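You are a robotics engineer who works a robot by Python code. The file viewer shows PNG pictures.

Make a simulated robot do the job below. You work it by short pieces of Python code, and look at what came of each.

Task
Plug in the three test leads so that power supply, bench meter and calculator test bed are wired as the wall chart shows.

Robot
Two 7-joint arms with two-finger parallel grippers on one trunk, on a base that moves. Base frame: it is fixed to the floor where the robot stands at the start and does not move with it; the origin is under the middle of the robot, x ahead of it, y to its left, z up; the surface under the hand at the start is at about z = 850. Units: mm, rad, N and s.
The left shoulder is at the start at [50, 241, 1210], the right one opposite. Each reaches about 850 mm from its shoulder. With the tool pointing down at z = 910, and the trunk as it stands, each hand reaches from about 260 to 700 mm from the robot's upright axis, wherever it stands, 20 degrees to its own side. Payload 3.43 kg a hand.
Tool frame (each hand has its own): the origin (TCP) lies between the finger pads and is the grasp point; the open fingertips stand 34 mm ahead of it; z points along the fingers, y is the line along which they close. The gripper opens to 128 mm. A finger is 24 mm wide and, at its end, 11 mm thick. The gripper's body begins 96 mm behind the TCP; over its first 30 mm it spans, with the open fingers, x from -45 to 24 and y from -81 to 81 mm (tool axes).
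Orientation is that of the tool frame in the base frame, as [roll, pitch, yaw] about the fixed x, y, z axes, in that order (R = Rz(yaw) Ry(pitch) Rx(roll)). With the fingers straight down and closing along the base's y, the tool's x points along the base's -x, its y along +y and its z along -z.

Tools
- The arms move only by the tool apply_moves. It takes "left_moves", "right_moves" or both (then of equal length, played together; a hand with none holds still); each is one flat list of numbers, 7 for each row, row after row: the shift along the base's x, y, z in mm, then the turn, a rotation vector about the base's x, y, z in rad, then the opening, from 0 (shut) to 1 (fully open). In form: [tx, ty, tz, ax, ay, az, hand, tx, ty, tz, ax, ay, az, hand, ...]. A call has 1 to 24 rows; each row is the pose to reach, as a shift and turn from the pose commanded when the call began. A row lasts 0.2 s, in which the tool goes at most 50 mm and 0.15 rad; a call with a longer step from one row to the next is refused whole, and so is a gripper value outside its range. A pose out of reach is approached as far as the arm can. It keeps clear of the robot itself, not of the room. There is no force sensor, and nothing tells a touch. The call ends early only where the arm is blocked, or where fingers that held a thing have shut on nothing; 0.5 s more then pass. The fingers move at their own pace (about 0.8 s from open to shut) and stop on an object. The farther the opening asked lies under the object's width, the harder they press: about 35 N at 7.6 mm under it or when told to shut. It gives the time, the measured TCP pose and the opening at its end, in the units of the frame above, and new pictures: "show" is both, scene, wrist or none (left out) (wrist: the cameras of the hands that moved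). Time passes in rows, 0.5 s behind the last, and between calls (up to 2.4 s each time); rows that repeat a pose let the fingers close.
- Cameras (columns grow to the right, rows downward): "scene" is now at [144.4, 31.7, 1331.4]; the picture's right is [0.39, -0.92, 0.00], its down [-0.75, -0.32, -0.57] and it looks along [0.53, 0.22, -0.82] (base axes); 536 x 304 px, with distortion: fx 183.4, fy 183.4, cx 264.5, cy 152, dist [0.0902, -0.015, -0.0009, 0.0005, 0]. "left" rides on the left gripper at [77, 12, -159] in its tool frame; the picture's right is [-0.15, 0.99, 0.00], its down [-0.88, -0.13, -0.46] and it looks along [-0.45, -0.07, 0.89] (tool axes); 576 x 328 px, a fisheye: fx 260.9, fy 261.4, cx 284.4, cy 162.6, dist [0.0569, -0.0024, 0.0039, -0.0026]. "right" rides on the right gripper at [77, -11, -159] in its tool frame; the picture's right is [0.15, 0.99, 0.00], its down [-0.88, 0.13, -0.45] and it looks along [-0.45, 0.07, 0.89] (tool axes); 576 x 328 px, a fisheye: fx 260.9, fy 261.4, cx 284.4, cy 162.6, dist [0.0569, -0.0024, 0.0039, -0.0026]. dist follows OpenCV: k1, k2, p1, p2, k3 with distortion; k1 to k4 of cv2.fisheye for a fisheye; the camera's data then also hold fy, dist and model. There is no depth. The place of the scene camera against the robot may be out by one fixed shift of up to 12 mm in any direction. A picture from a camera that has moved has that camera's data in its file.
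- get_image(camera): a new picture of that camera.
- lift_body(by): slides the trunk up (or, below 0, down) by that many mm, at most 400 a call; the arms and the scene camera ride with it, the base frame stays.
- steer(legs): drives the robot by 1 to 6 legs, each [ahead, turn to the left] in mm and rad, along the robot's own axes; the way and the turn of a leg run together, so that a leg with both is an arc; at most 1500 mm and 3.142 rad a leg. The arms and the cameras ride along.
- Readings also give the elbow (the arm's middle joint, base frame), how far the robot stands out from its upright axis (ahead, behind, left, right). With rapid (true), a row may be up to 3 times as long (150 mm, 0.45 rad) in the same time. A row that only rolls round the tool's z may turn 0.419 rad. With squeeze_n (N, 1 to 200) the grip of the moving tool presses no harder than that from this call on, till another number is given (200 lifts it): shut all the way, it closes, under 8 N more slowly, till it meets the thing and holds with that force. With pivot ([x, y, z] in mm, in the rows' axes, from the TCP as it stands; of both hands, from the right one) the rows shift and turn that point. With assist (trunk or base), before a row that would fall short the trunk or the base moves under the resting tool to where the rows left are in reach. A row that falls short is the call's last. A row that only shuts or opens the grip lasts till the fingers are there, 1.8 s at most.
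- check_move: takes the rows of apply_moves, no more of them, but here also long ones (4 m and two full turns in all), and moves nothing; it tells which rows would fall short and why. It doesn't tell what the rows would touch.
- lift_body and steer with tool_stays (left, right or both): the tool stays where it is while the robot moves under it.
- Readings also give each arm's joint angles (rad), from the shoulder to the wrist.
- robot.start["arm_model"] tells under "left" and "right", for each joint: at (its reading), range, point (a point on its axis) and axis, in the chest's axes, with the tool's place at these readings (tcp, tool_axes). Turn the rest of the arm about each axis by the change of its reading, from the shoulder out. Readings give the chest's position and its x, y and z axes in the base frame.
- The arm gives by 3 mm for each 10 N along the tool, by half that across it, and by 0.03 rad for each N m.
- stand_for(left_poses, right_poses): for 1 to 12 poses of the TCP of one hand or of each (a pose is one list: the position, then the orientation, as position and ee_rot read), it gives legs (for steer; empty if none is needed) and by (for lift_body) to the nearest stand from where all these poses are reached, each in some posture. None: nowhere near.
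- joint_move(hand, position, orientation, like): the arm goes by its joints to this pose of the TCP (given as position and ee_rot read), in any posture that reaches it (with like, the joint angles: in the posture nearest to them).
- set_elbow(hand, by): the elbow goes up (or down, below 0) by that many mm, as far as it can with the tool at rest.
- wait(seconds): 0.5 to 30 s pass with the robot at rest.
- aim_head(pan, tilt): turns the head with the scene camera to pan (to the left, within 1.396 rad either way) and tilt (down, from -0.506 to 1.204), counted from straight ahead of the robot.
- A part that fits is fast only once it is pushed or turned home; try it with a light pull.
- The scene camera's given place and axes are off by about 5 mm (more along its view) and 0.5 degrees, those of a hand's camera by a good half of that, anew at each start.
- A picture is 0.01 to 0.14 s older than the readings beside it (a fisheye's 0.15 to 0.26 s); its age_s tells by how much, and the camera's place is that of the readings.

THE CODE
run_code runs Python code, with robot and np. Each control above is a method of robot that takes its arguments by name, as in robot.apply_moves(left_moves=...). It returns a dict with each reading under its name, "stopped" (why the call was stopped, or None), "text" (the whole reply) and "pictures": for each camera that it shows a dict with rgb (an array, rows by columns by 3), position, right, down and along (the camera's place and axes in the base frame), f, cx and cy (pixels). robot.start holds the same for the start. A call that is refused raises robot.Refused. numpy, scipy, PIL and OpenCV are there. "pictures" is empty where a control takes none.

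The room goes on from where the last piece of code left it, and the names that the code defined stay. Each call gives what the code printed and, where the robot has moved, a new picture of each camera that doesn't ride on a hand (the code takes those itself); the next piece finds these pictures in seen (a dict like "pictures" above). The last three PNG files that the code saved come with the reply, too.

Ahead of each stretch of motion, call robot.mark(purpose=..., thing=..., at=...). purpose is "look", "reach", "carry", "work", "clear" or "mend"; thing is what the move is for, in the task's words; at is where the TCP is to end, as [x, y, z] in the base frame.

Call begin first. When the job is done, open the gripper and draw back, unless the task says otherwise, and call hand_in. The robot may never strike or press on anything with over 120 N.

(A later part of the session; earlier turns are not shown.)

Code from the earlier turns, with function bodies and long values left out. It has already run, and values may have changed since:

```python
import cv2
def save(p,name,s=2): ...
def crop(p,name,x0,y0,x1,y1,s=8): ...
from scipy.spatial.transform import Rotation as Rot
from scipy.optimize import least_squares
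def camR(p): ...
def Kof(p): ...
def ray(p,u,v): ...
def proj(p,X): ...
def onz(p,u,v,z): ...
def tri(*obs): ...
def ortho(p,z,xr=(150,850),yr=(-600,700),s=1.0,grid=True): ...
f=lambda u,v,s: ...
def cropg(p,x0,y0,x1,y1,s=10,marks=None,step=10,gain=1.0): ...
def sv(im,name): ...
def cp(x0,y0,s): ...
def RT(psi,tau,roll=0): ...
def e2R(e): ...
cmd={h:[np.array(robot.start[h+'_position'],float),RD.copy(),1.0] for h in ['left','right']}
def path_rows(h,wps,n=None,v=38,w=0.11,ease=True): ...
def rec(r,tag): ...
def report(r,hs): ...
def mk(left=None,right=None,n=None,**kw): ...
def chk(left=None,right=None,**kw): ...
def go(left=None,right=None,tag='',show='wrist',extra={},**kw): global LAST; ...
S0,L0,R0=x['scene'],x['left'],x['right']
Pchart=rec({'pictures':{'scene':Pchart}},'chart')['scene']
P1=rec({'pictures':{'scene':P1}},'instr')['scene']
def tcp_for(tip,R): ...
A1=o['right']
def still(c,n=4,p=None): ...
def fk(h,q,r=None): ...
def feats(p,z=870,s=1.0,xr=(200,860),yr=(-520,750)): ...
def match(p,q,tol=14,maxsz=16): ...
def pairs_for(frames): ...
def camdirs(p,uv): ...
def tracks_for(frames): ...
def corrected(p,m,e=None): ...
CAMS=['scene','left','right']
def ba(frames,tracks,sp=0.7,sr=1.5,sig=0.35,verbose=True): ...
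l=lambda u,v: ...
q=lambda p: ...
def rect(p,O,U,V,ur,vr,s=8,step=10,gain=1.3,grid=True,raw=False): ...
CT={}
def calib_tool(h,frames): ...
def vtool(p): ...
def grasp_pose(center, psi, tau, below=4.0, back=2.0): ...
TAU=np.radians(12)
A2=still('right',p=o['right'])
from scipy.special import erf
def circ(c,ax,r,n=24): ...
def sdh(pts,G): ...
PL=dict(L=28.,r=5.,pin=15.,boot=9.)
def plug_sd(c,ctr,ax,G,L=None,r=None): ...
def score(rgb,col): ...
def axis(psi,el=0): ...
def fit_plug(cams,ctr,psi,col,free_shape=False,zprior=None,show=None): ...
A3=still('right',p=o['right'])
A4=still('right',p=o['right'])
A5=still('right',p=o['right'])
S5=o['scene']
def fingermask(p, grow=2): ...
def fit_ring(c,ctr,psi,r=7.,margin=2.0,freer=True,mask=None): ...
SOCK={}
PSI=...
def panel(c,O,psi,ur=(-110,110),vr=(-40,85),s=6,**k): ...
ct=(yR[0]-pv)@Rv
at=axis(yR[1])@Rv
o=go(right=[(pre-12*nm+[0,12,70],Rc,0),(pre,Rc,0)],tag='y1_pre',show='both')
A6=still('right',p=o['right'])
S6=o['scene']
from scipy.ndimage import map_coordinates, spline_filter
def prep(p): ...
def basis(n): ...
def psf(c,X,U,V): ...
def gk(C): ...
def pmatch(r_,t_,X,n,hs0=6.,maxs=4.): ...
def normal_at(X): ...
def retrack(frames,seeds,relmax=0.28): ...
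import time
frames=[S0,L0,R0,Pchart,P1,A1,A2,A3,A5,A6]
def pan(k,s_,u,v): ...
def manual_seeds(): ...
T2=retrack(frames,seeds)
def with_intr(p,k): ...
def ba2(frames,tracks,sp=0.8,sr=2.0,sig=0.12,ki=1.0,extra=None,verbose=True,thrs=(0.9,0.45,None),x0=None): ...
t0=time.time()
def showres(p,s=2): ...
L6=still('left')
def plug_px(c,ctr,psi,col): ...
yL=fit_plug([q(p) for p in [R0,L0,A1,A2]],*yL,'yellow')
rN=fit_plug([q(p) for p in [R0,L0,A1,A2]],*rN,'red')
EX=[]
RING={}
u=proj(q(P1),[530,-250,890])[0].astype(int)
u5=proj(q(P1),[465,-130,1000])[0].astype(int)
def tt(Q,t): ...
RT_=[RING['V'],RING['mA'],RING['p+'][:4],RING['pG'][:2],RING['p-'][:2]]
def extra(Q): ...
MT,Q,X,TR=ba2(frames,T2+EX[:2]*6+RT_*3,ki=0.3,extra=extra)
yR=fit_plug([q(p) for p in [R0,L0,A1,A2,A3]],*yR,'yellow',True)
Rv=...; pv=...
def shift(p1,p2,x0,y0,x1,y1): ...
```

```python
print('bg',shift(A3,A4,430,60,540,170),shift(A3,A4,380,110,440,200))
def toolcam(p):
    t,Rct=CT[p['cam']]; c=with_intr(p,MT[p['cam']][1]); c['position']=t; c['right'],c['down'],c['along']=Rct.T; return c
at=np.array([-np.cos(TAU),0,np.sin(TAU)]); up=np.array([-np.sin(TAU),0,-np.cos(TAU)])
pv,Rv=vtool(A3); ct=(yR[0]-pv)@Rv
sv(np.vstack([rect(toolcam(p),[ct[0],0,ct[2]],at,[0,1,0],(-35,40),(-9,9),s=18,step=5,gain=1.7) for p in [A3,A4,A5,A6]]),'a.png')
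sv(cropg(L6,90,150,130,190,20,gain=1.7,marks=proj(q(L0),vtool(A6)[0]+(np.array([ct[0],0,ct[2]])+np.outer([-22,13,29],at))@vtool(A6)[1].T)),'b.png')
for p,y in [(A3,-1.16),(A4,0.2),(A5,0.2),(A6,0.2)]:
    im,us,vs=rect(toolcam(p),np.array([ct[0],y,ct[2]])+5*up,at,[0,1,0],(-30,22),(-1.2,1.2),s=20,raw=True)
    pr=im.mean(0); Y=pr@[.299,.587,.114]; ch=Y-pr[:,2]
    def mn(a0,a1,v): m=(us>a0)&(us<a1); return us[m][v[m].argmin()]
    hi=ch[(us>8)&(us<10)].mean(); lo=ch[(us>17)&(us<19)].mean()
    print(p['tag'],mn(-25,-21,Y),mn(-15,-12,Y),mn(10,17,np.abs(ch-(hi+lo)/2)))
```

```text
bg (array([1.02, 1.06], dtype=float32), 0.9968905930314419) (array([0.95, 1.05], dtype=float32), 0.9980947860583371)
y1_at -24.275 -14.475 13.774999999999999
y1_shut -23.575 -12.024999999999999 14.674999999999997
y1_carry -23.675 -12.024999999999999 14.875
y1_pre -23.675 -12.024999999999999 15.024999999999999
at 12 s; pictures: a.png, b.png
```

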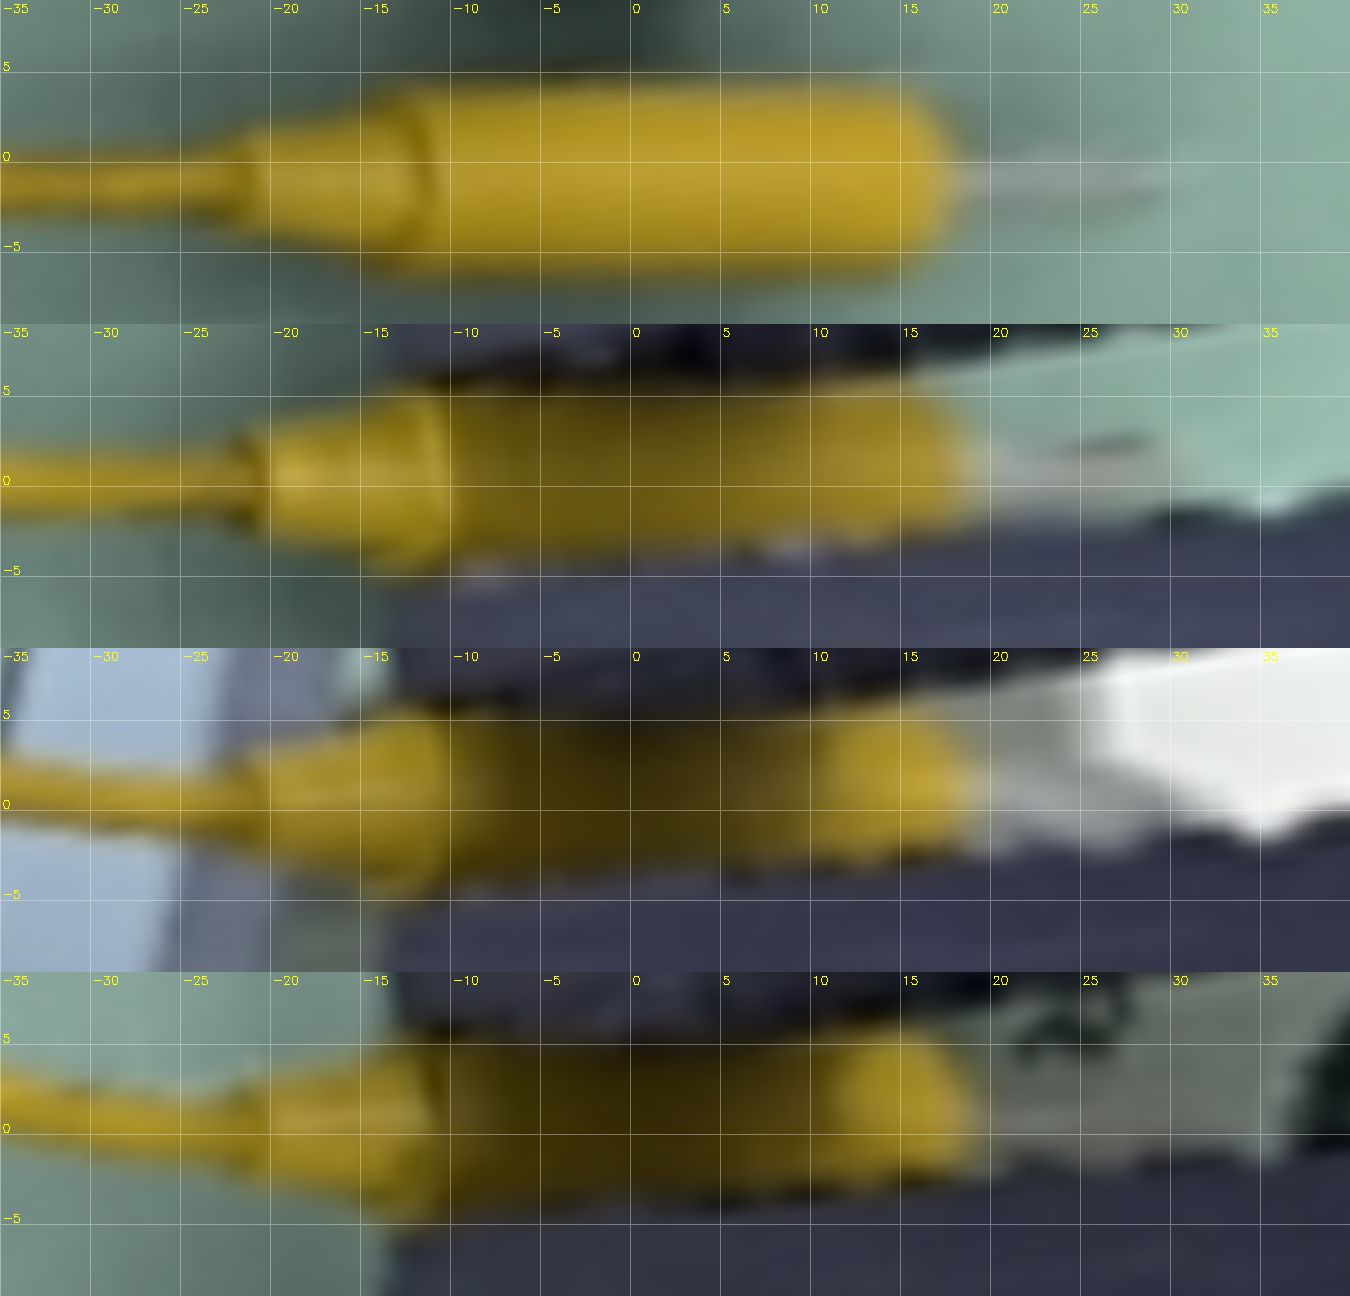

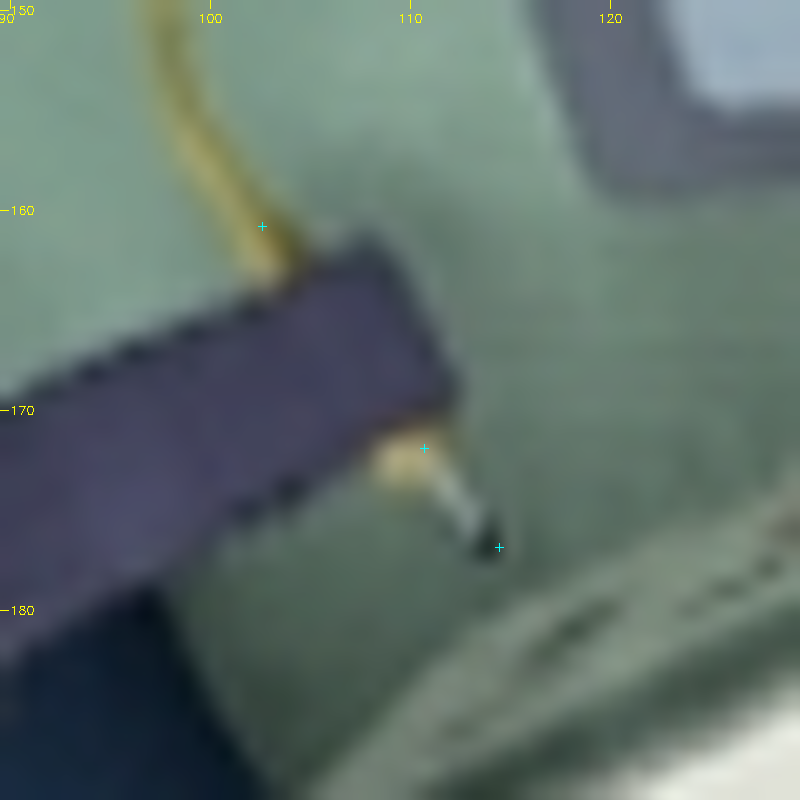

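```python
def add_frame(p,tracks,Xs,iters=2,relmax=0.28):
    c=with_intr(corrected(p,MT[p['cam']][0]),MT[p['cam']][1]); Q[p['id']]=c; prep(c)
    for it in range(iters):
        ob={}
        for j,(t,X_) in enumerate(zip(tracks,Xs)):
            n=normal_at(X_); d=c['position']-X_
            def cost(k):
                e=Q[k[0]]['position']-X_; return np.arccos(min(1,e@d/np.linalg.norm(e)/np.linalg.norm(d)))+0.5*max(0,np.log(np.linalg.norm(e)/Q[k[0]]['f']/(np.linalg.norm(d)/c['f'])))
            for k in sorted([k for k in t if k[0]!=p['id']],key=cost)[:2]:
                r_=Q[k[0]]; prep(r_); o_,dd=ray(r_,k[1],k[2]); Xr=o_+dd*((X_-o_)@dd)
                m=pmatch(r_,c,Xr,n,maxs=7 if it==0 else 3)
                if m is not None and m[1]<relmax and m[2]<3: ob[j]=m[0]; break
        if len(ob)<4: break
        J=list(ob); U=np.array([ob[j] for j in J])
        s=least_squares(lambda e:np.r_[(proj(corrected(c,np.zeros(6),e),Xs[J])-U).ravel()/0.2,e/[5,5,5,10,10,10]],np.zeros(6),loss='soft_l1')
        c=corrected(c,np.zeros(6),s.x); Q[p['id']]=c
    print(p['tag'],'matches',len(ob))
    return [[k for k in t if k[0]!=p['id']]+([(p['id'],*ob[j])] if j in ob else []) for j,t in enumerate(tracks)]
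def pts(T): return np.array([tt(Q,t) for t in T])
for k in ['V','mA','COM','p+','pG','p-']: SOCK[k]=onz(q(A5),*RING[k][0][1:],885.1)
print(SOCK)
T3=add_frame(A4,T2,pts(T2)); T3=add_frame(L6,T3,pts(T3))
frames=[S0,L0,R0,Pchart,P1,A1,A2,A3,A4,A5,A6,L6]
EX[1]=EX[1]+[(A4['id'],*plug_px(q(A4),tt(Q,EX[1]),yL[1],'yellow'))]
MT,Q,X,TR=ba2(frames,T3+EX[:2]*6+RT_*3,ki=0.3,extra=extra,sp=1.2,sr=3.5); calib_tool('right',frames); print(extra(Q))
yR=fit_plug([q(p) for p in [R0,L0,A1,A2,A3]],*yR,'yellow',True)
print([tt(Q,t) for t in EX])
for k in RING: print(k,tt(Q,RING[k]),tt(Q,RING[k][:2]))
for p in [R0,A1,A2,A3,A4,A5,A6]:
    pv,Rv=vtool(p); print(p['tag'],pv,pv-p['cmd'][0],pv-p['tcp'],1e3*Rot.from_matrix(Rv@p['cmd'][1].T).as_rotvec())
pv,Rv=vtool(A4); ct=(yR[0]-pv)@Rv; at=axis(yR[1])@Rv; print('plug in tool',ct,at,(tt(Q,EX[0])-pv)@Rv)
pv,Rv=vtool(A6)
mk_=np.array([ct[0],0,ct[2]])+np.outer([-22,13,21,29],at)
sv(np.hstack([cropg(L6,95,152,125,187,24,gain=1.7,marks=proj(q(L6),pv+mk_@Rv.T)),cropg(S6,252,132,282,167,24,gain=1.7,marks=proj(q(P1),pv+mk_@Rv.T))]),'b.png')
```

```text
{'mA': array([ 546.88, -193.81,  885.1 ]), 'COM': array([ 559.95, -241.99,  885.1 ]), 'V': array([ 533.62, -145.24,  885.1 ]), 'p+': array([ 530.04, -374.17,  885.1 ]), 'pG': array([ 531.74, -413.78,  885.1 ]), 'p-': array([ 533.51, -453.23,  885.1 ])}
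y1_shut matches 73
still matches 202
tracks 396 rms 18.41204162880588 median 0.08124089426785447
scene [ 3.73  0.28 -0.54 -0.73 -3.53  2.28] [-0.11  0.41 -0.44 -0.45 -0.34 -0.25]
left [ 0.36  2.08  1.26 -4.25 -0.51  0.94] [ 1.23 -0.36 -0.19 -0.17 -1.46 -0.4 ]
right [ 1.96  0.56 -1.26  5.7   0.17 -0.63] [ 0.82 -0.42  0.06  0.23  0.68 -0.32]
0 scene start 303 [ 0.18 -0.06 -0.21  2.02  0.63 -0.2 ] 0.086
1 left start 169 [ 0.27 -0.04 -0.07 -0.28 -1.88 -0.13] 0.073
2 right start 165 [-0.68  0.75  0.36 -1.43 -1.25  0.05] 0.072
3 scene chart 113 [-0.73 -0.67  0.37  0.57  1.91  1.09] 0.084
4 scene instr 275 [ 0.55  0.2  -0.6  -2.8   0.04 -0.2 ] 0.101
6 right y1_above 91 [ 0.    0.51  0.67 -0.2   4.41 -1.59] 0.108
7 right y1_near 91 [ 0.69 -1.17  0.31  2.05  3.49  0.66] 0.061
8 right y1_at 74 [-0.28  0.13  1.2  -1.84  0.14 -0.77] 0.069
9 right y1_shut 79 [-0.68 -0.44  0.56 -2.17 -0.67 -0.36] 0.060
11 right y1_carry 151 [ 0.47 -0.44 -1.3   3.15 -2.39  0.88] 0.089
13 right y1_pre 57 [-0.06  1.22 -1.36  0.13  1.43  1.18] 0.057
14 left still 198 [ 0.33 -0.04 -0.01 -0.45 -2.06 -0.01] 0.094
right cam in tool [  77.61   -9.55 -159.17] -> [  78.32  -11.22 -157.64    0.8 ] res [-0.18  0.78 -0.39  0.47  0.07 -0.1   0.42 -1.18  0.28 -0.67  0.61]
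[np.float64(1.1732880266289385), np.float64(-0.9454710670937061), np.float64(0.527752263096545)]
plug [615.28  16.77 856.39] psi -0.0985 [ 1.31 26.78  5.29] rms 0.28
[array([615.47,  16.82, 856.88]), array([619.85,  60.71, 856.76]), array([722.02,  43.13, 856.92])]
V [ 533.43 -145.08  884.23] [ 533.54 -145.12  884.29]
mA [ 546.58 -193.75  884.61] [ 546.67 -193.69  884.51]
COM [ 559.14 -241.39  885.28] [ 558.88 -241.48  885.98]
p+ [ 529.5  -373.42  884.89] [ 528.89 -372.92  885.67]
pG [ 532.43 -414.4   883.64] [ 531.12 -413.01  884.92]
p- [ 531.82 -450.77  886.09] [ 533.43 -453.13  884.23]
start [ 436.01  -66.51 1151.39] [2.31 2.69 1.19] [2.31 2.69 1.19] [-0.99 -2.68 -0.39]
y1_above [598.73  20.61 987.19] [-1.06  2.28 -0.8 ] [0.03 0.01 1.49] [-0.89  4.46 -3.25]
y1_near [606.72  16.73 913.  ] [-1.59  1.34  0.27] [-0.58  1.23  3.1 ] [1.42 0.57 1.61]
y1_at [607.68  18.67 890.68] [-0.62  2.57  1.3 ] [-0.32  1.67  1.68] [-1.37 -1.93 -0.94]
y1_shut [607.42  18.   890.02] [-0.89  1.9   0.64] [-0.58  1.1   1.12] [-1.65 -2.81 -0.48]
y1_carry [ 458.94 -128.46 1035.31] [0.93 2.59 2.05] [0.54 2.84 1.61] [ 6.7  -0.52  2.02]
y1_pre [ 510.75 -257.39  918.49] [1.12 1.78 0.65] [0.65 2.71 0.89] [-2.26  1.01  3.1 ]
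plug in tool [-0.68 -0.4  34.56] [-0.98  0.    0.21] [-0.96 -0.33 34.12]
at 12 s; pictures: b.png
```

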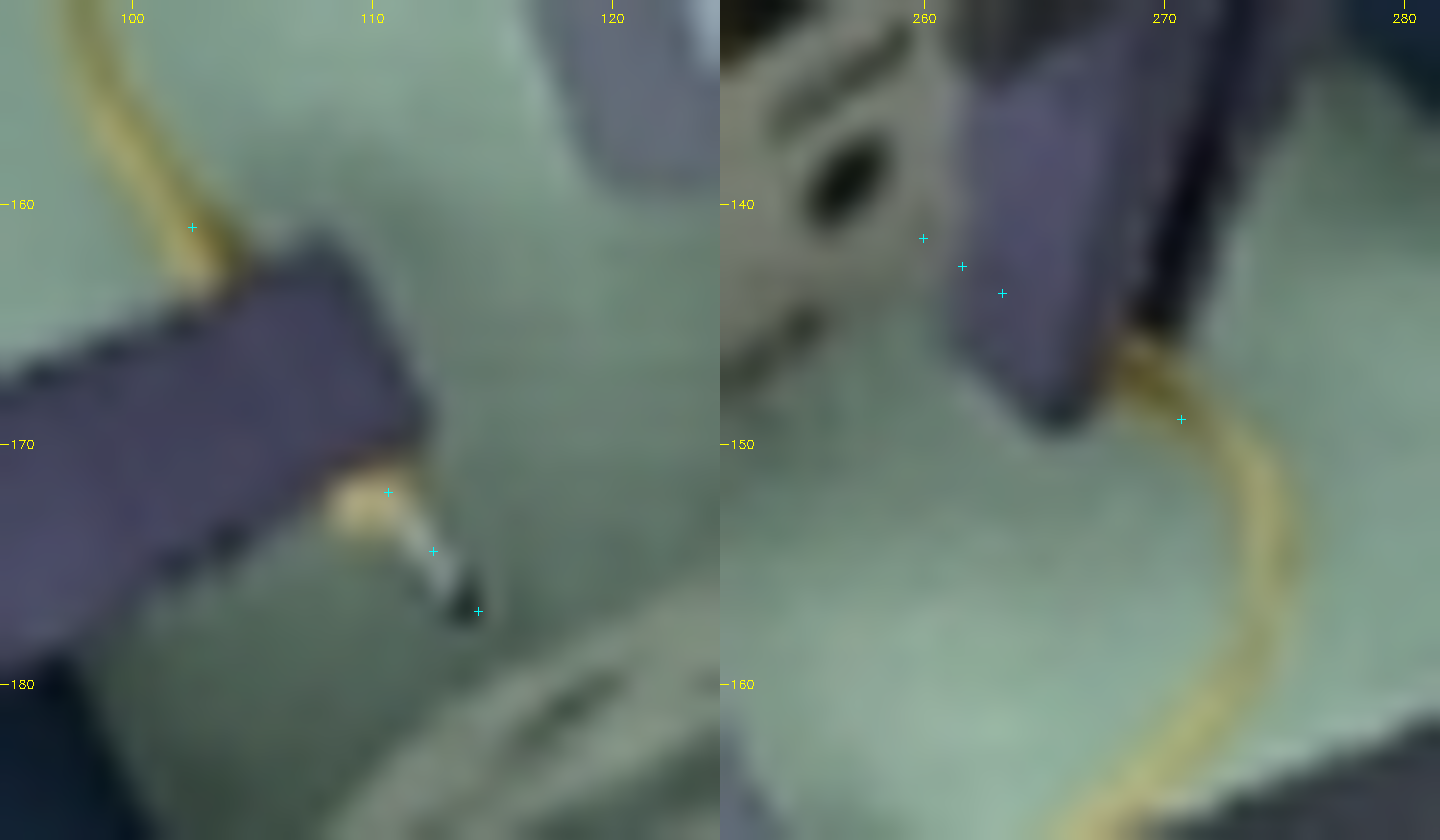

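```python
still('scene',n=6,p=S6)
T3=[t for t in TR[:len(TR)] ]
seen_=set();T3=[t for t in T3 if not(tuple(t) in seen_ or seen_.add(tuple(t)))]
Xs=pts(T3); ok=[j for j,t in enumerate(T3) if 840<Xs[j,2]<1250 and max(np.linalg.norm(Q[k[0]]['position']-Q[t[0][0]]['position']) for k in t)>20]
T3=[T3[j] for j in ok]
T3=add_frame(S6,T3,pts(T3)); T3=add_frame(S5,T3,pts(T3))
print(q(S6)['position']-q(P1)['position'],proj(q(S6),[530,-250,885])-proj(q(P1),[530,-250,885]))
def boxpts(xs,ys,zs): return np.array([[x,y,z] for x in xs for y in ys for z in zs],float)
def overlay(c,p,ct,at,x0,y0,x1,y1,s=24):
    pv,Rv=vtool(p); im=cropg(c,x0,y0,x1,y1,s,gain=1.7); w=p['w']/2+0.8; ct=np.array(ct,float)
    parts=[(boxpts((-12,12),(w,w+11),(0,34)),(255,0,255)),(boxpts((-12,12),(-w,-w-11),(0,34)),(255,128,255)),(np.r_[circ(ct-13.2*at,at,5.1),circ(ct+13.2*at,at,5.1)],(255,0,0)),(np.r_[circ(ct-13.2*at,at,4),circ(ct-22.5*at,at,2.8)],(255,0,0)),(np.r_[circ(ct+13*at,at,2),circ(ct+29*at,at,1.5)],(0,255,255))]
    for P_,col in parts:
        u=(proj(c,pv+P_@Rv.T)-[x0,y0]+.5)*s; cv2.polylines(im,[cv2.convexHull(np.round(u).astype(np.int32))],True,col,1)
    return im
c0=[-0.8,0,34.3]
sv(np.hstack([overlay(q(L6),A6,c0,at,97,154,122,184),overlay(q(S6),A6,c0,at,254,134,279,164),overlay(q(S5),A5,c0,at,220,130,245,160)]),'b.png')
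sv(np.hstack([overlay(q(p),p,c0,at,270,112,300,192,12) for p in [A4,A5,A6]]),'a.png')
```

```text
y1_pre matches 275
y1_carry matches 272
[ 0.04  0.09 -1.52] [[-0.06 -0.37]]
at 12 s; pictures: b.png, a.png
```

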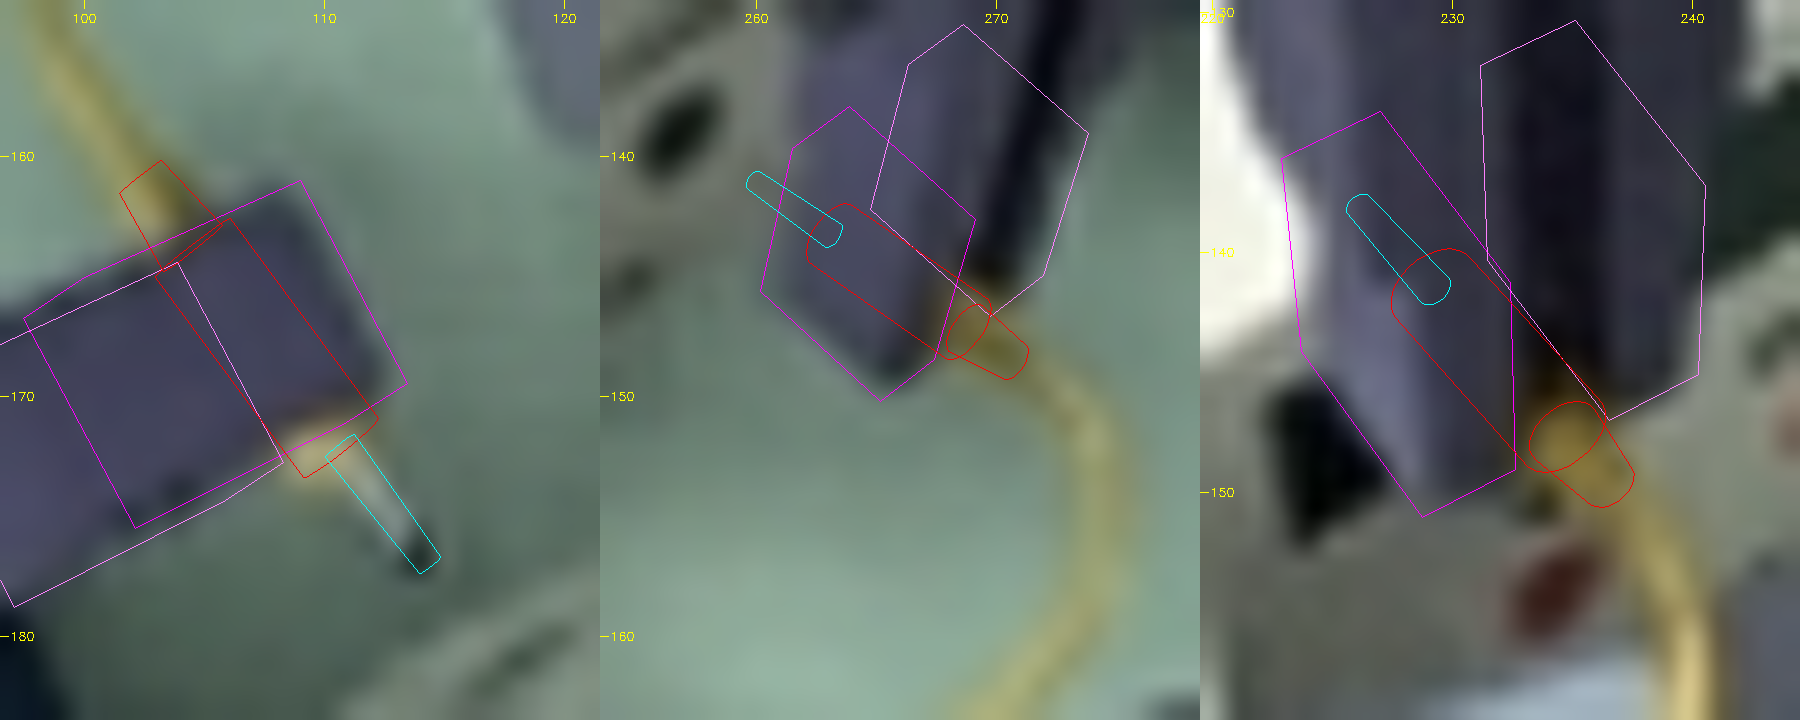

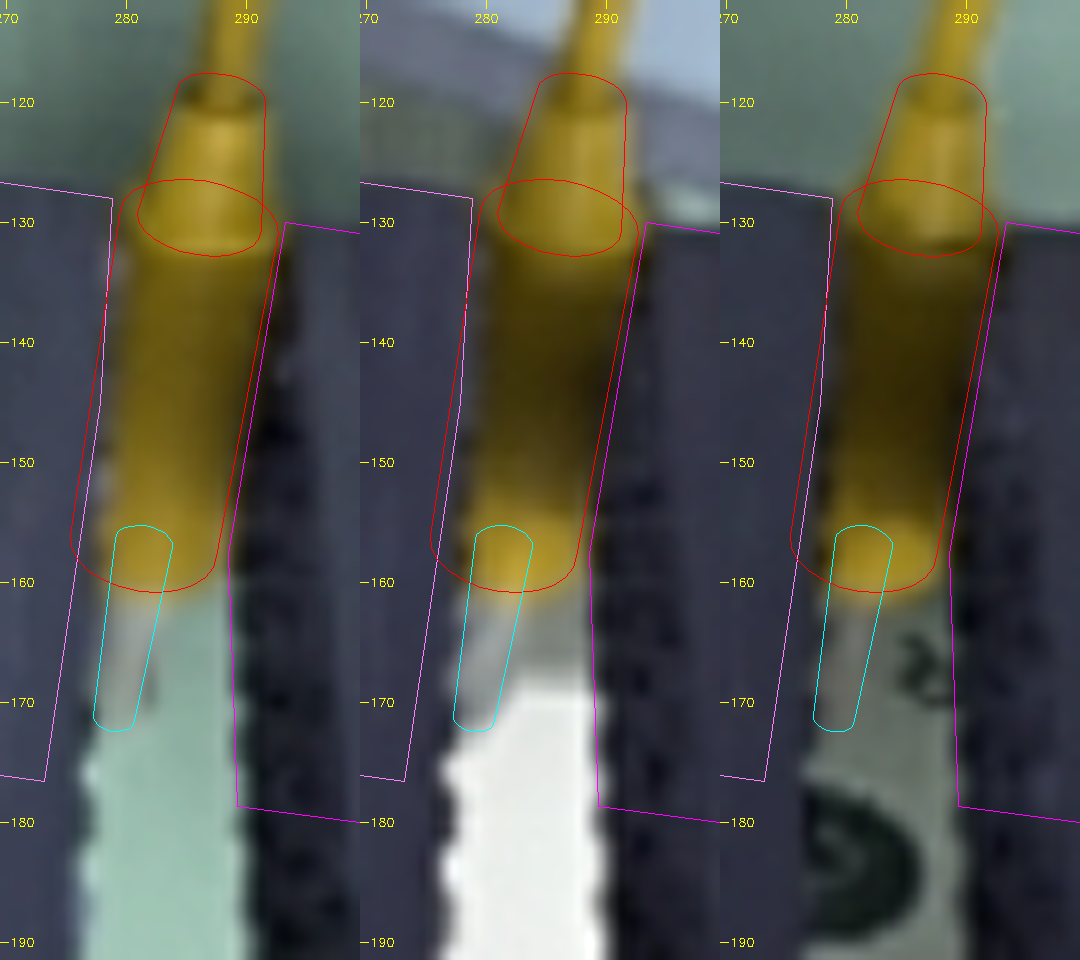

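```python
for k in ['V','mA','COM','p+','pG','p-']: SOCK[k]=onz(q(A5),*RING[k][0][1:],884.6)
print(SOCK); print('meter psi',np.arctan2(SOCK['COM'][0]-SOCK['V'][0],SOCK['V'][1]-SOCK['COM'][1]))
e1=onz(q(A5),*f(330,403,2.5),958);e2=onz(q(A5),*f(615,415,2.5),958); print('top edge psi',np.arctan2(e1[0]-e2[0],e2[1]-e1[1]))
for k in ['V','mA','COM']: print(k,onz(q(A6),*RING[k][1][1:],884.6))
PSI['m']=float(np.arctan2(SOCK['COM'][0]-SOCK['V'][0],SOCK['V'][1]-SOCK['COM'][1]))
sv(np.vstack([panel(q(A5),SOCK['mA'],PSI['m'],(-105,105),(-40,80),s=7,gain=1.7),panel(q(A6),SOCK['mA'],PSI['m'],(-105,105),(-40,50),s=7,gain=1.7)]),'a.png')
```

```text
{'mA': array([ 546.58, -193.67,  884.6 ]), 'COM': array([ 559.62, -241.8 ,  884.6 ]), 'V': array([ 533.35, -145.14,  884.6 ]), 'p+': array([ 529.69, -373.8 ,  884.6 ]), 'pG': array([ 531.37, -413.33,  884.6 ]), 'p-': array([ 533.13, -452.68,  884.6 ])}
meter psi 0.26537280943050756
top edge psi 0.26571240608981406
V [ 533.31 -145.4   884.6 ]
mA [ 546.62 -193.74  884.6 ]
COM [ 560.36 -241.    884.6 ]
at 12 s; pictures: a.png
```

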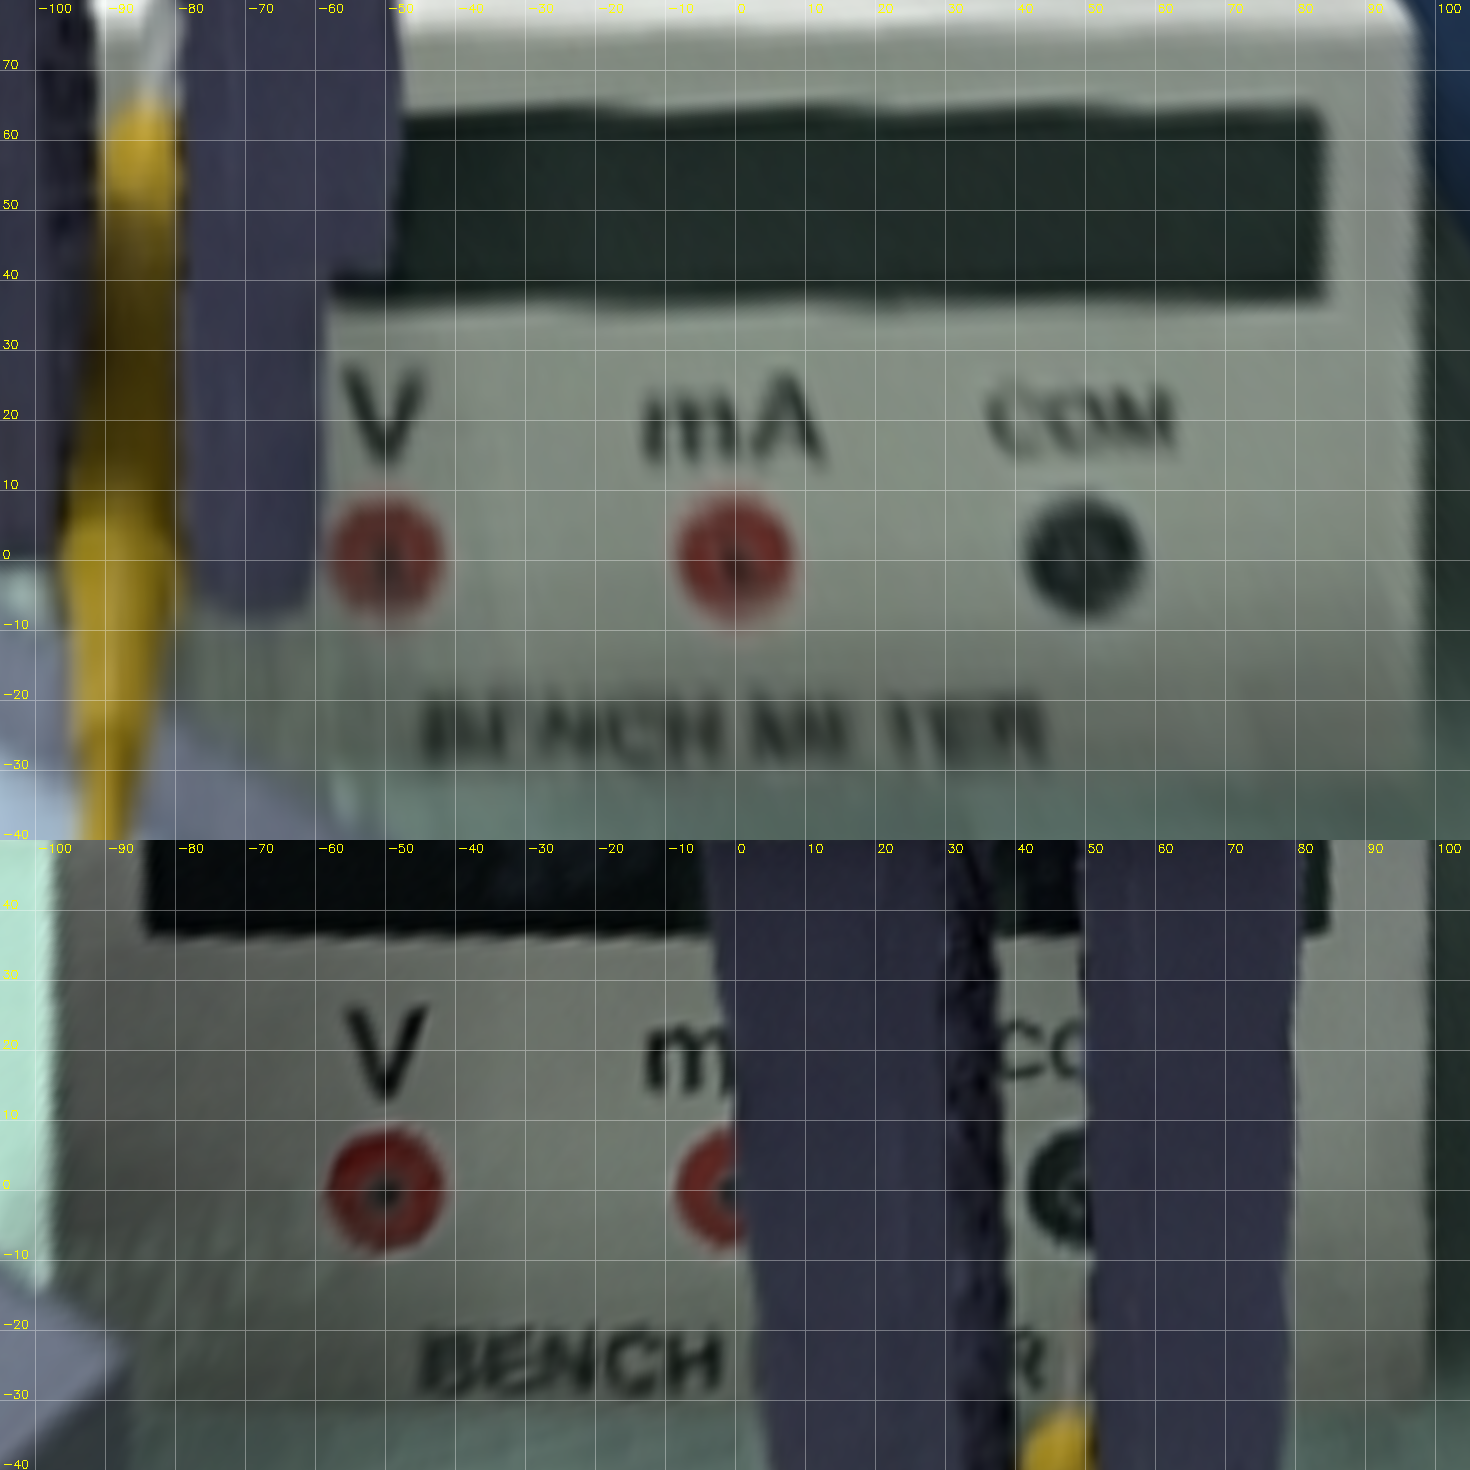

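```python
AT={'right':at.copy()}; AT['right'][1]=0
pin=np.array(c0)+29*AT['right']+[0,0.3,0]; d=CT['right'][0]-pin; PIN={'right':pin+0.6*d/np.linalg.norm(d)}; print(PIN)
def pframe(k): psi=PSI[k]; return np.stack([axis(psi),[-np.sin(psi),np.cos(psi),0],[0,0,1]],1)
PK=lambda s_:'p' if s_[0]=='p' else 't' if s_[0]=='t' else 'm'
def pinerr(p,s_):
    pv,Rv=vtool(p); F=pframe(PK(s_)); h=p['cam']; e=(pv+Rv@PIN[h]-SOCK[s_])@F; a_=(Rv@AT[h])@F
    print(p['tag'],'pin (in, left, up)',e,'axis yaw/pitch mrad',1e3*a_[1:]); return e,a_
def aim(p,s_,depth,rot=True,dl=0,du=0):
    h=p['cam']; e,a_=pinerr(p,s_); F=pframe(PK(s_)); p0,R_0=cmd[h]
    dR=Rot.from_rotvec(F@np.cross(a_,[1,0,0])).as_matrix() if rot else np.eye(3); Rn=dR@R_0
    return p0+R_0@PIN[h]+F@(np.array([depth,dl,du])-e)-Rn@PIN[h],Rn
from scipy.ndimage import gaussian_filter
PLANES={'m':('mA',(-96,96),(-31,70)),'p':('pG',(-64,64),(-30,27))}
def hp(p,s):
    g=np.log(p.get('rgbf',p['rgb']).astype(float)@[.299,.587,.114]+25); m=(~fingermask(p,3)).astype(float)
    b=lambda s:gaussian_filter(g*m,s)/np.maximum(gaussian_filter(m,s),1e-3)
    return b(s)-b(s*2+3),m
def locate(p,ref,keys,init=None,extra_pts=None):
    r_=q(ref)
    if init is None:
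        c=with_intr(corrected(p,MT[p['cam']][0]),MT[p['cam']][1]); r0=corrected(ref,MT[p['cam']][0])
        c=corrected(c,np.zeros(6),np.r_[r_['position']-r0['position'],1e3*Rot.from_matrix(camR(r_)@camR(r0).T).as_rotvec()])
    else: c=init
    H,W=p['rgb'].shape[:2]; yy,xx=np.mgrid[3:H-3,3:W-3]; G=np.c_[xx.ravel(),yy.ravel()]; G=G[np.hypot(G[:,0]-p['cx'],G[:,1]-p['cy'])<295]; D=camdirs(r_,G)@camR(r_).T; XX=[];GG=[]
    for k in keys:
        s_,ur,vr=PLANES[k]; F=pframe(k); t=((SOCK[s_]-r_['position'])@F[:,0])/(D@F[:,0]); P_=r_['position']+D*t[:,None]; l=(P_-SOCK[s_])@F
        m=(t>0)&(-l[:,1]>ur[0])&(-l[:,1]<ur[1])&(l[:,2]>vr[0])&(l[:,2]<vr[1]); XX.append(P_[m]);GG.append(G[m])
    XX=np.concatenate(XX);GG=np.concatenate(GG); x=np.zeros(6)
    bad=ref.get('bad',np.zeros((H,W),bool))
    for s in (2.5,1.4,0.7):
        A,ma=hp(ref,s);B,mb=hp(p,s); a_=A[GG[:,1],GG[:,0]]; u=proj(corrected(c,np.zeros(6),x),XX)
        m=(ma[GG[:,1],GG[:,0]]>0)&(map_coordinates(mb,[u[:,1],u[:,0]],order=1)>0.99)&~bad[GG[:,1],GG[:,0]]; Bs=spline_filter(B,3)
        def res(e):
            cc=corrected(c,np.zeros(6),e); u=proj(cc,XX[m]); b_=map_coordinates(Bs,[u[:,1],u[:,0]],order=3,prefilter=False)
            return np.r_[(b_*a_[m].std()/b_.std()-a_[m])/0.04,e/[4,4,4,5,5,5],((proj(cc,extra_pts[0])-extra_pts[1]).ravel()/0.15 if extra_pts else [])]
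        sol=least_squares(res,x,loss='soft_l1'); x=sol.x
    print('locate',p['tag'],x,'n',m.sum(),'rel %.2f'%(np.sqrt((sol.fun[:m.sum()]**2).mean())*0.04/a_[m].std()))
    Q[p['id']]=corrected(c,np.zeros(6),x)
tp,Rn=aim(A6,'COM',-2.5); print(tp-cmd['right'][0])
o=go(right=[(tp,Rn,0)],n=2,tag='y1_touch'); A7=still('right',p=o['right'])
locate(A7,A6,['m','p']); pinerr(A7,'COM')
add_frame(A7,T3,pts(T3)); pinerr(A7,'COM')
sv(np.hstack([cropg(p,260,140,310,205,14,gain=2,marks=np.r_[proj(q(p),SOCK['COM']),proj(toolcam(p),PIN['right'])]) for p in [A6,A7]]),'a.png')
```

```text
{'right': array([-28.86,   0.27,  39.89])}
y1_pre pin (in, left, up) [-14.8   -0.78   0.82] axis yaw/pitch mrad [33.69 -4.62]
Traceback (most recent call last):
  File "code27", line 40, in <module>
    tp,Rn=aim(A6,'COM',-2.5); print(tp-cmd['right'][0])
          ~~~^^^^^^^^^^^^^^^
  File "code27", line 10, in aim
    h=p['cam']; e,a_=pinerr(p,s_); F=pframe(PK(s_)); p0,R_0=cmd[h]
                                                     ^^^^^^
ValueError: too many values to unpack (expected 2)
at 12 s; pictures: none, as the robot has not moved
```

```python
def aim(p,s_,depth,rot=True,dl=0,du=0):
    h=p['cam']; e,a_=pinerr(p,s_); F=pframe(PK(s_)); p0,R_0=cmd[h][:2]
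    dR=Rot.from_rotvec(F@np.cross(a_,[1,0,0])).as_matrix() if rot else np.eye(3); Rn=dR@R_0
    return p0+R_0@PIN[h]+F@(np.array([depth,dl,du])-e)-Rn@PIN[h],Rn
tp,Rn=aim(A6,'COM',-2.5); print(tp-cmd['right'][0])
o=go(right=[(tp,Rn,0)],n=2,tag='y1_touch'); A7=still('right',p=o['right'])
locate(A7,A6,['m','p']); pinerr(A7,'COM')
add_frame(A7,T3,pts(T3)); pinerr(A7,'COM')
sv(np.hstack([cropg(p,260,140,310,205,14,gain=2,marks=np.r_[proj(q(p),SOCK['COM']),proj(toolcam(p),PIN['right'])]) for p in [A6,A7]]),'a.png')
```

```text
y1_pre pin (in, left, up) [-14.8   -0.78   0.82] axis yaw/pitch mrad [33.69 -4.62]
[11.17  5.13 -0.99]
right cmd [ 520.81 -254.04  916.85] read-cmd [-1.21  0.34 -0.25] rot err mrad [-4.03 -2.06  0.3 ] w 9.8 q [1.543, 0.899, -1.728, 1.724, -1.74, 1.218, -2.545] elbow [257.6, -472.2, 1201.7]
stopped None base [-1.0, -0.1, 0.001] chest [0.3, -0.2, 1209.6]
locate y1_touch [ 1.05 -0.74  0.37  0.42 -0.56 -0.38] n 7952 rel 0.22
y1_touch pin (in, left, up) [-2.51  0.81  0.57] axis yaw/pitch mrad [1.68 4.2 ]
y1_touch matches 43
y1_touch pin (in, left, up) [-2.42  0.91  0.78] axis yaw/pitch mrad [0.32 4.36]
at 13 s; pictures: scene, a.png
```

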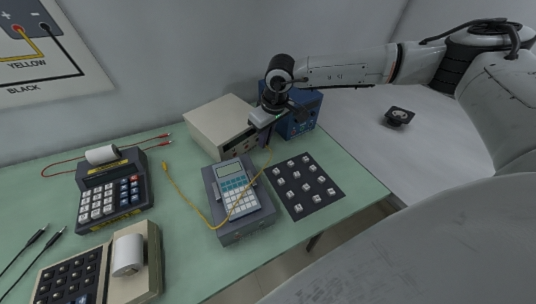

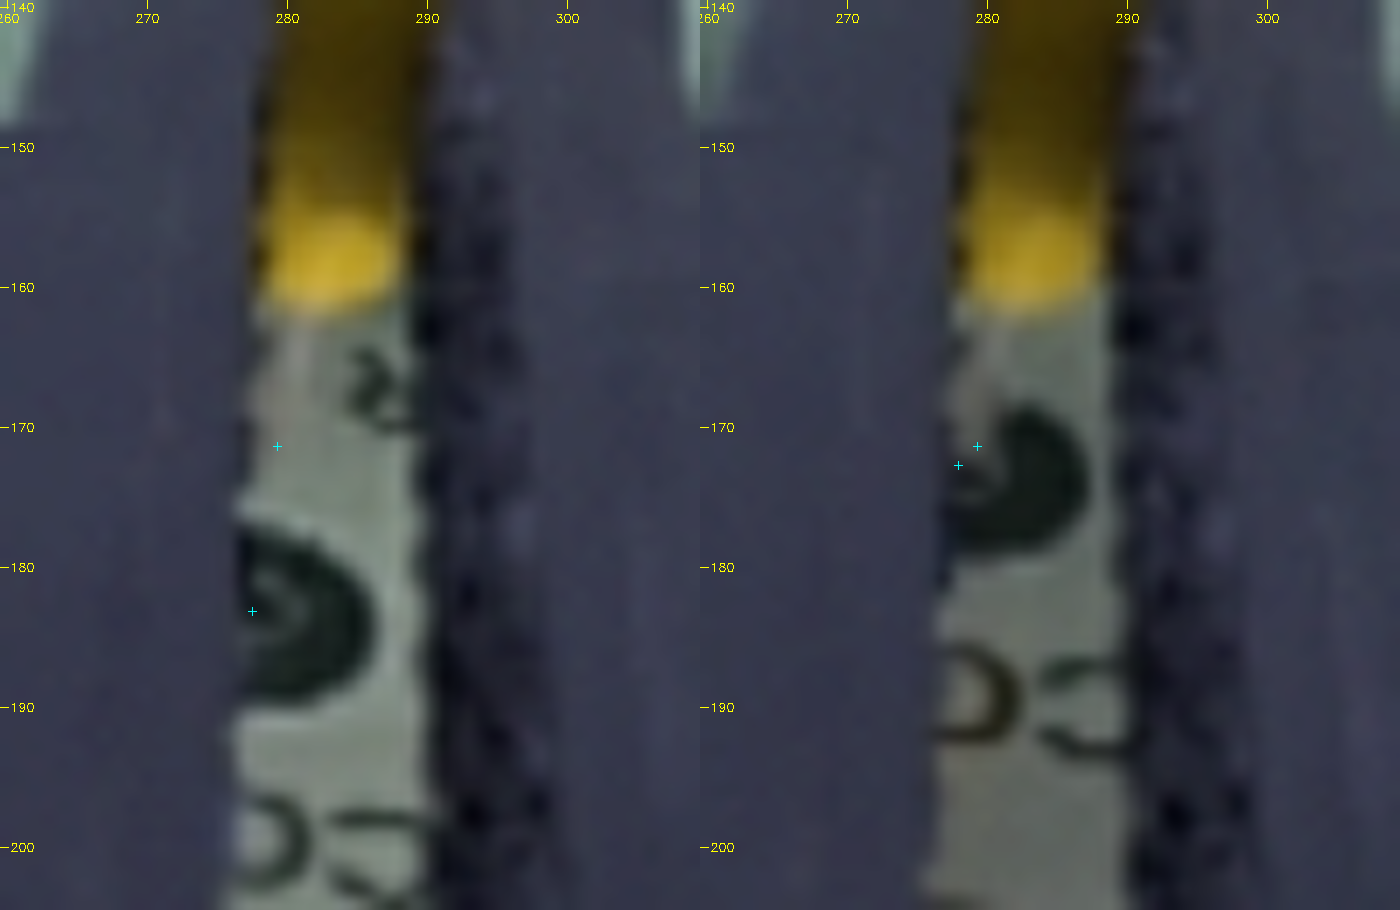

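```python
PIN['right'][1]=0.1
tp1,Rn=aim(A7,'COM',-0.8,rot=False,du=0.1); tp2,_=aim(A7,'COM',3.0,rot=False,du=0.1)
robot.mark(purpose='work',thing='yellow test lead, first plug into meter COM',at=list(map(float,tp2+13*axis(PSI['m']))))
o=go(right=[(tp1,Rn,0),(tp2,Rn,0)],n=4,tag='y1_in3'); A8=still('right',p=o['right'])
locate(A8,A6,['m','p']); pinerr(A8,'COM')
def view(ps,s_,name='a.png',gain=2):
    sv(np.hstack([cropg(p,262,112,308,200,10,gain=gain,marks=np.r_[proj(q(p),SOCK[s_]),proj(toolcam(p),PIN[p['cam']])]) for p in ps]),name)
view([A7,A8],'COM')
```

```text
y1_touch pin (in, left, up) [-2.42  0.74  0.78] axis yaw/pitch mrad [0.32 4.36]
y1_touch pin (in, left, up) [-2.42  0.74  0.78] axis yaw/pitch mrad [0.32 4.36]
right cmd [ 526.23 -253.33  916.17] read-cmd [ 1.77 -0.37  0.43] rot err mrad [-4.97 -2.32  0.09] w 9.8 q [1.543, 0.883, -1.724, 1.7, -1.738, 1.218, -2.552] elbow [263.9, -469.1, 1201.9]
stopped None base [-1.0, -0.1, 0.001] chest [0.3, -0.3, 1209.6]
locate y1_in3 [-0.2  -1.34  0.9  -0.48  1.79  1.1 ] n 7930 rel 0.23
y1_in3 pin (in, left, up) [ 1.81 -0.25  0.37] axis yaw/pitch mrad [-0.07  2.89]
at 14 s; pictures: scene, a.png
```

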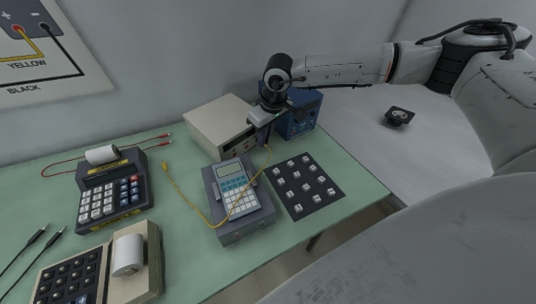

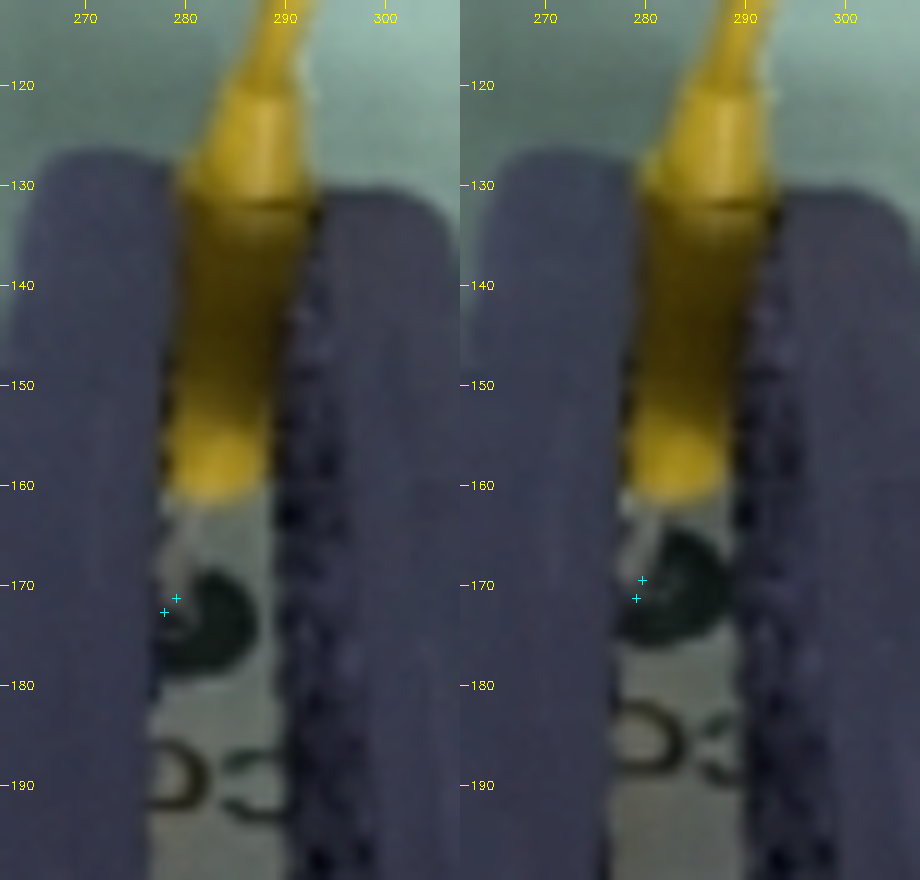

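```python
nm=axis(PSI['m']); Fm=pframe('m')
o=go(right=[(cmd['right'][0]+7*nm+0.2*Fm[:,1],Rn,0)],n=3,tag='y1_in9'); A9=still('right',p=o['right'])
locate(A9,A6,['m','p']); pinerr(A9,'COM')
locate(A9,A6,['m']); pinerr(A9,'COM')
view([A7,A8,A9],'COM')
```

```text
right cmd [ 532.93 -251.3   916.17] read-cmd [ 0.57 -0.3  -0.37] rot err mrad [-5.49 -0.38  0.1 ] w 9.8 q [1.541, 0.867, -1.721, 1.674, -1.73, 1.222, -2.564] elbow [263.8, -467.8, 1201.0]
stopped None base [-1.0, -0.1, 0.001] chest [0.2, -0.2, 1209.6]
locate y1_in9 [-0.33 -1.72  1.1   1.83 -3.07  0.94] n 7922 rel 0.24
y1_in9 pin (in, left, up) [ 7.15 -0.29  0.63] axis yaw/pitch mrad [1.21 4.52]
locate y1_in9 [ 1.33 -1.31  0.87  2.79  3.06  1.08] n 2807 rel 0.38
y1_in9 pin (in, left, up) [ 7.89  0.12 -0.41] axis yaw/pitch mrad [ 1.35 -1.15]
at 15 s; pictures: scene, a.png
```

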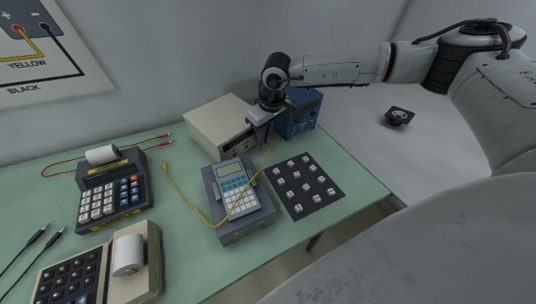

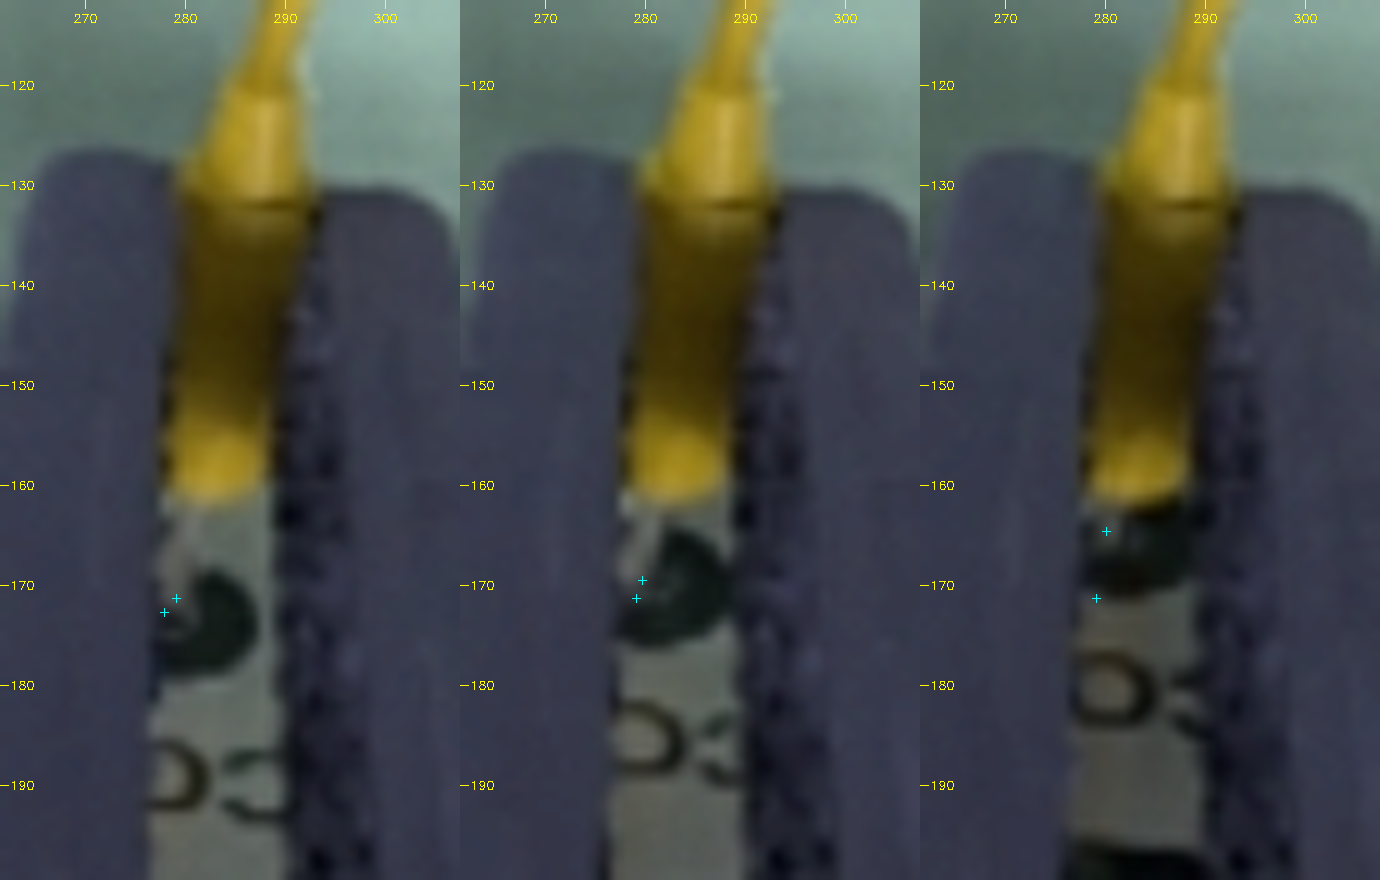

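```python
o=go(right=[(cmd['right'][0]+9.5*nm,Rn,0)],n=3,tag='y1_home'); A10=still('right',p=o['right'])
locate(A10,A6,['p']); pinerr(A10,'COM')
locate(A10,A6,['m']); pinerr(A10,'COM')
locate(A10,A6,['m','p']); pinerr(A10,'COM')
view([A7,A9,A10],'COM'); save(A10,'b.png',2.5)
L7=still('left'); sv(np.hstack([cropg(p,90,150,140,200,14,gain=1.7) for p in [L6,L7]]),'c.png')
```

```text
right cmd [ 542.1  -248.81  916.17] read-cmd [-2.6  -2.09  0.73] rot err mrad [0.51 4.34 1.62] w 9.8 q [1.538, 0.843, -1.716, 1.628, -1.71, 1.225, -2.588] elbow [271.4, -459.5, 1196.7]
stopped None base [-1.0, -0.1, 0.001] chest [-0.1, 0.9, 1208.2]
locate y1_home [ 0.19 -1.89  1.66 -0.24 -1.78  2.34] n 5118 rel 0.19
y1_home pin (in, left, up) [14.41  0.02  0.5 ] axis yaw/pitch mrad [ 4.16 -3.99]
locate y1_home [ 3.02 -1.85  2.16  1.16  7.62  2.71] n 2804 rel 0.41
y1_home pin (in, left, up) [15.65  0.02 -0.21] axis yaw/pitch mrad [  4.56 -12.68]
locate y1_home [ 0.68 -2.08  1.8   1.52 -1.03  0.09] n 7922 rel 0.28
y1_home pin (in, left, up) [14.81 -0.29  0.63] axis yaw/pitch mrad [ 1.93 -4.25]
at 16 s; pictures: scene, a.png, b.png, c.png
```

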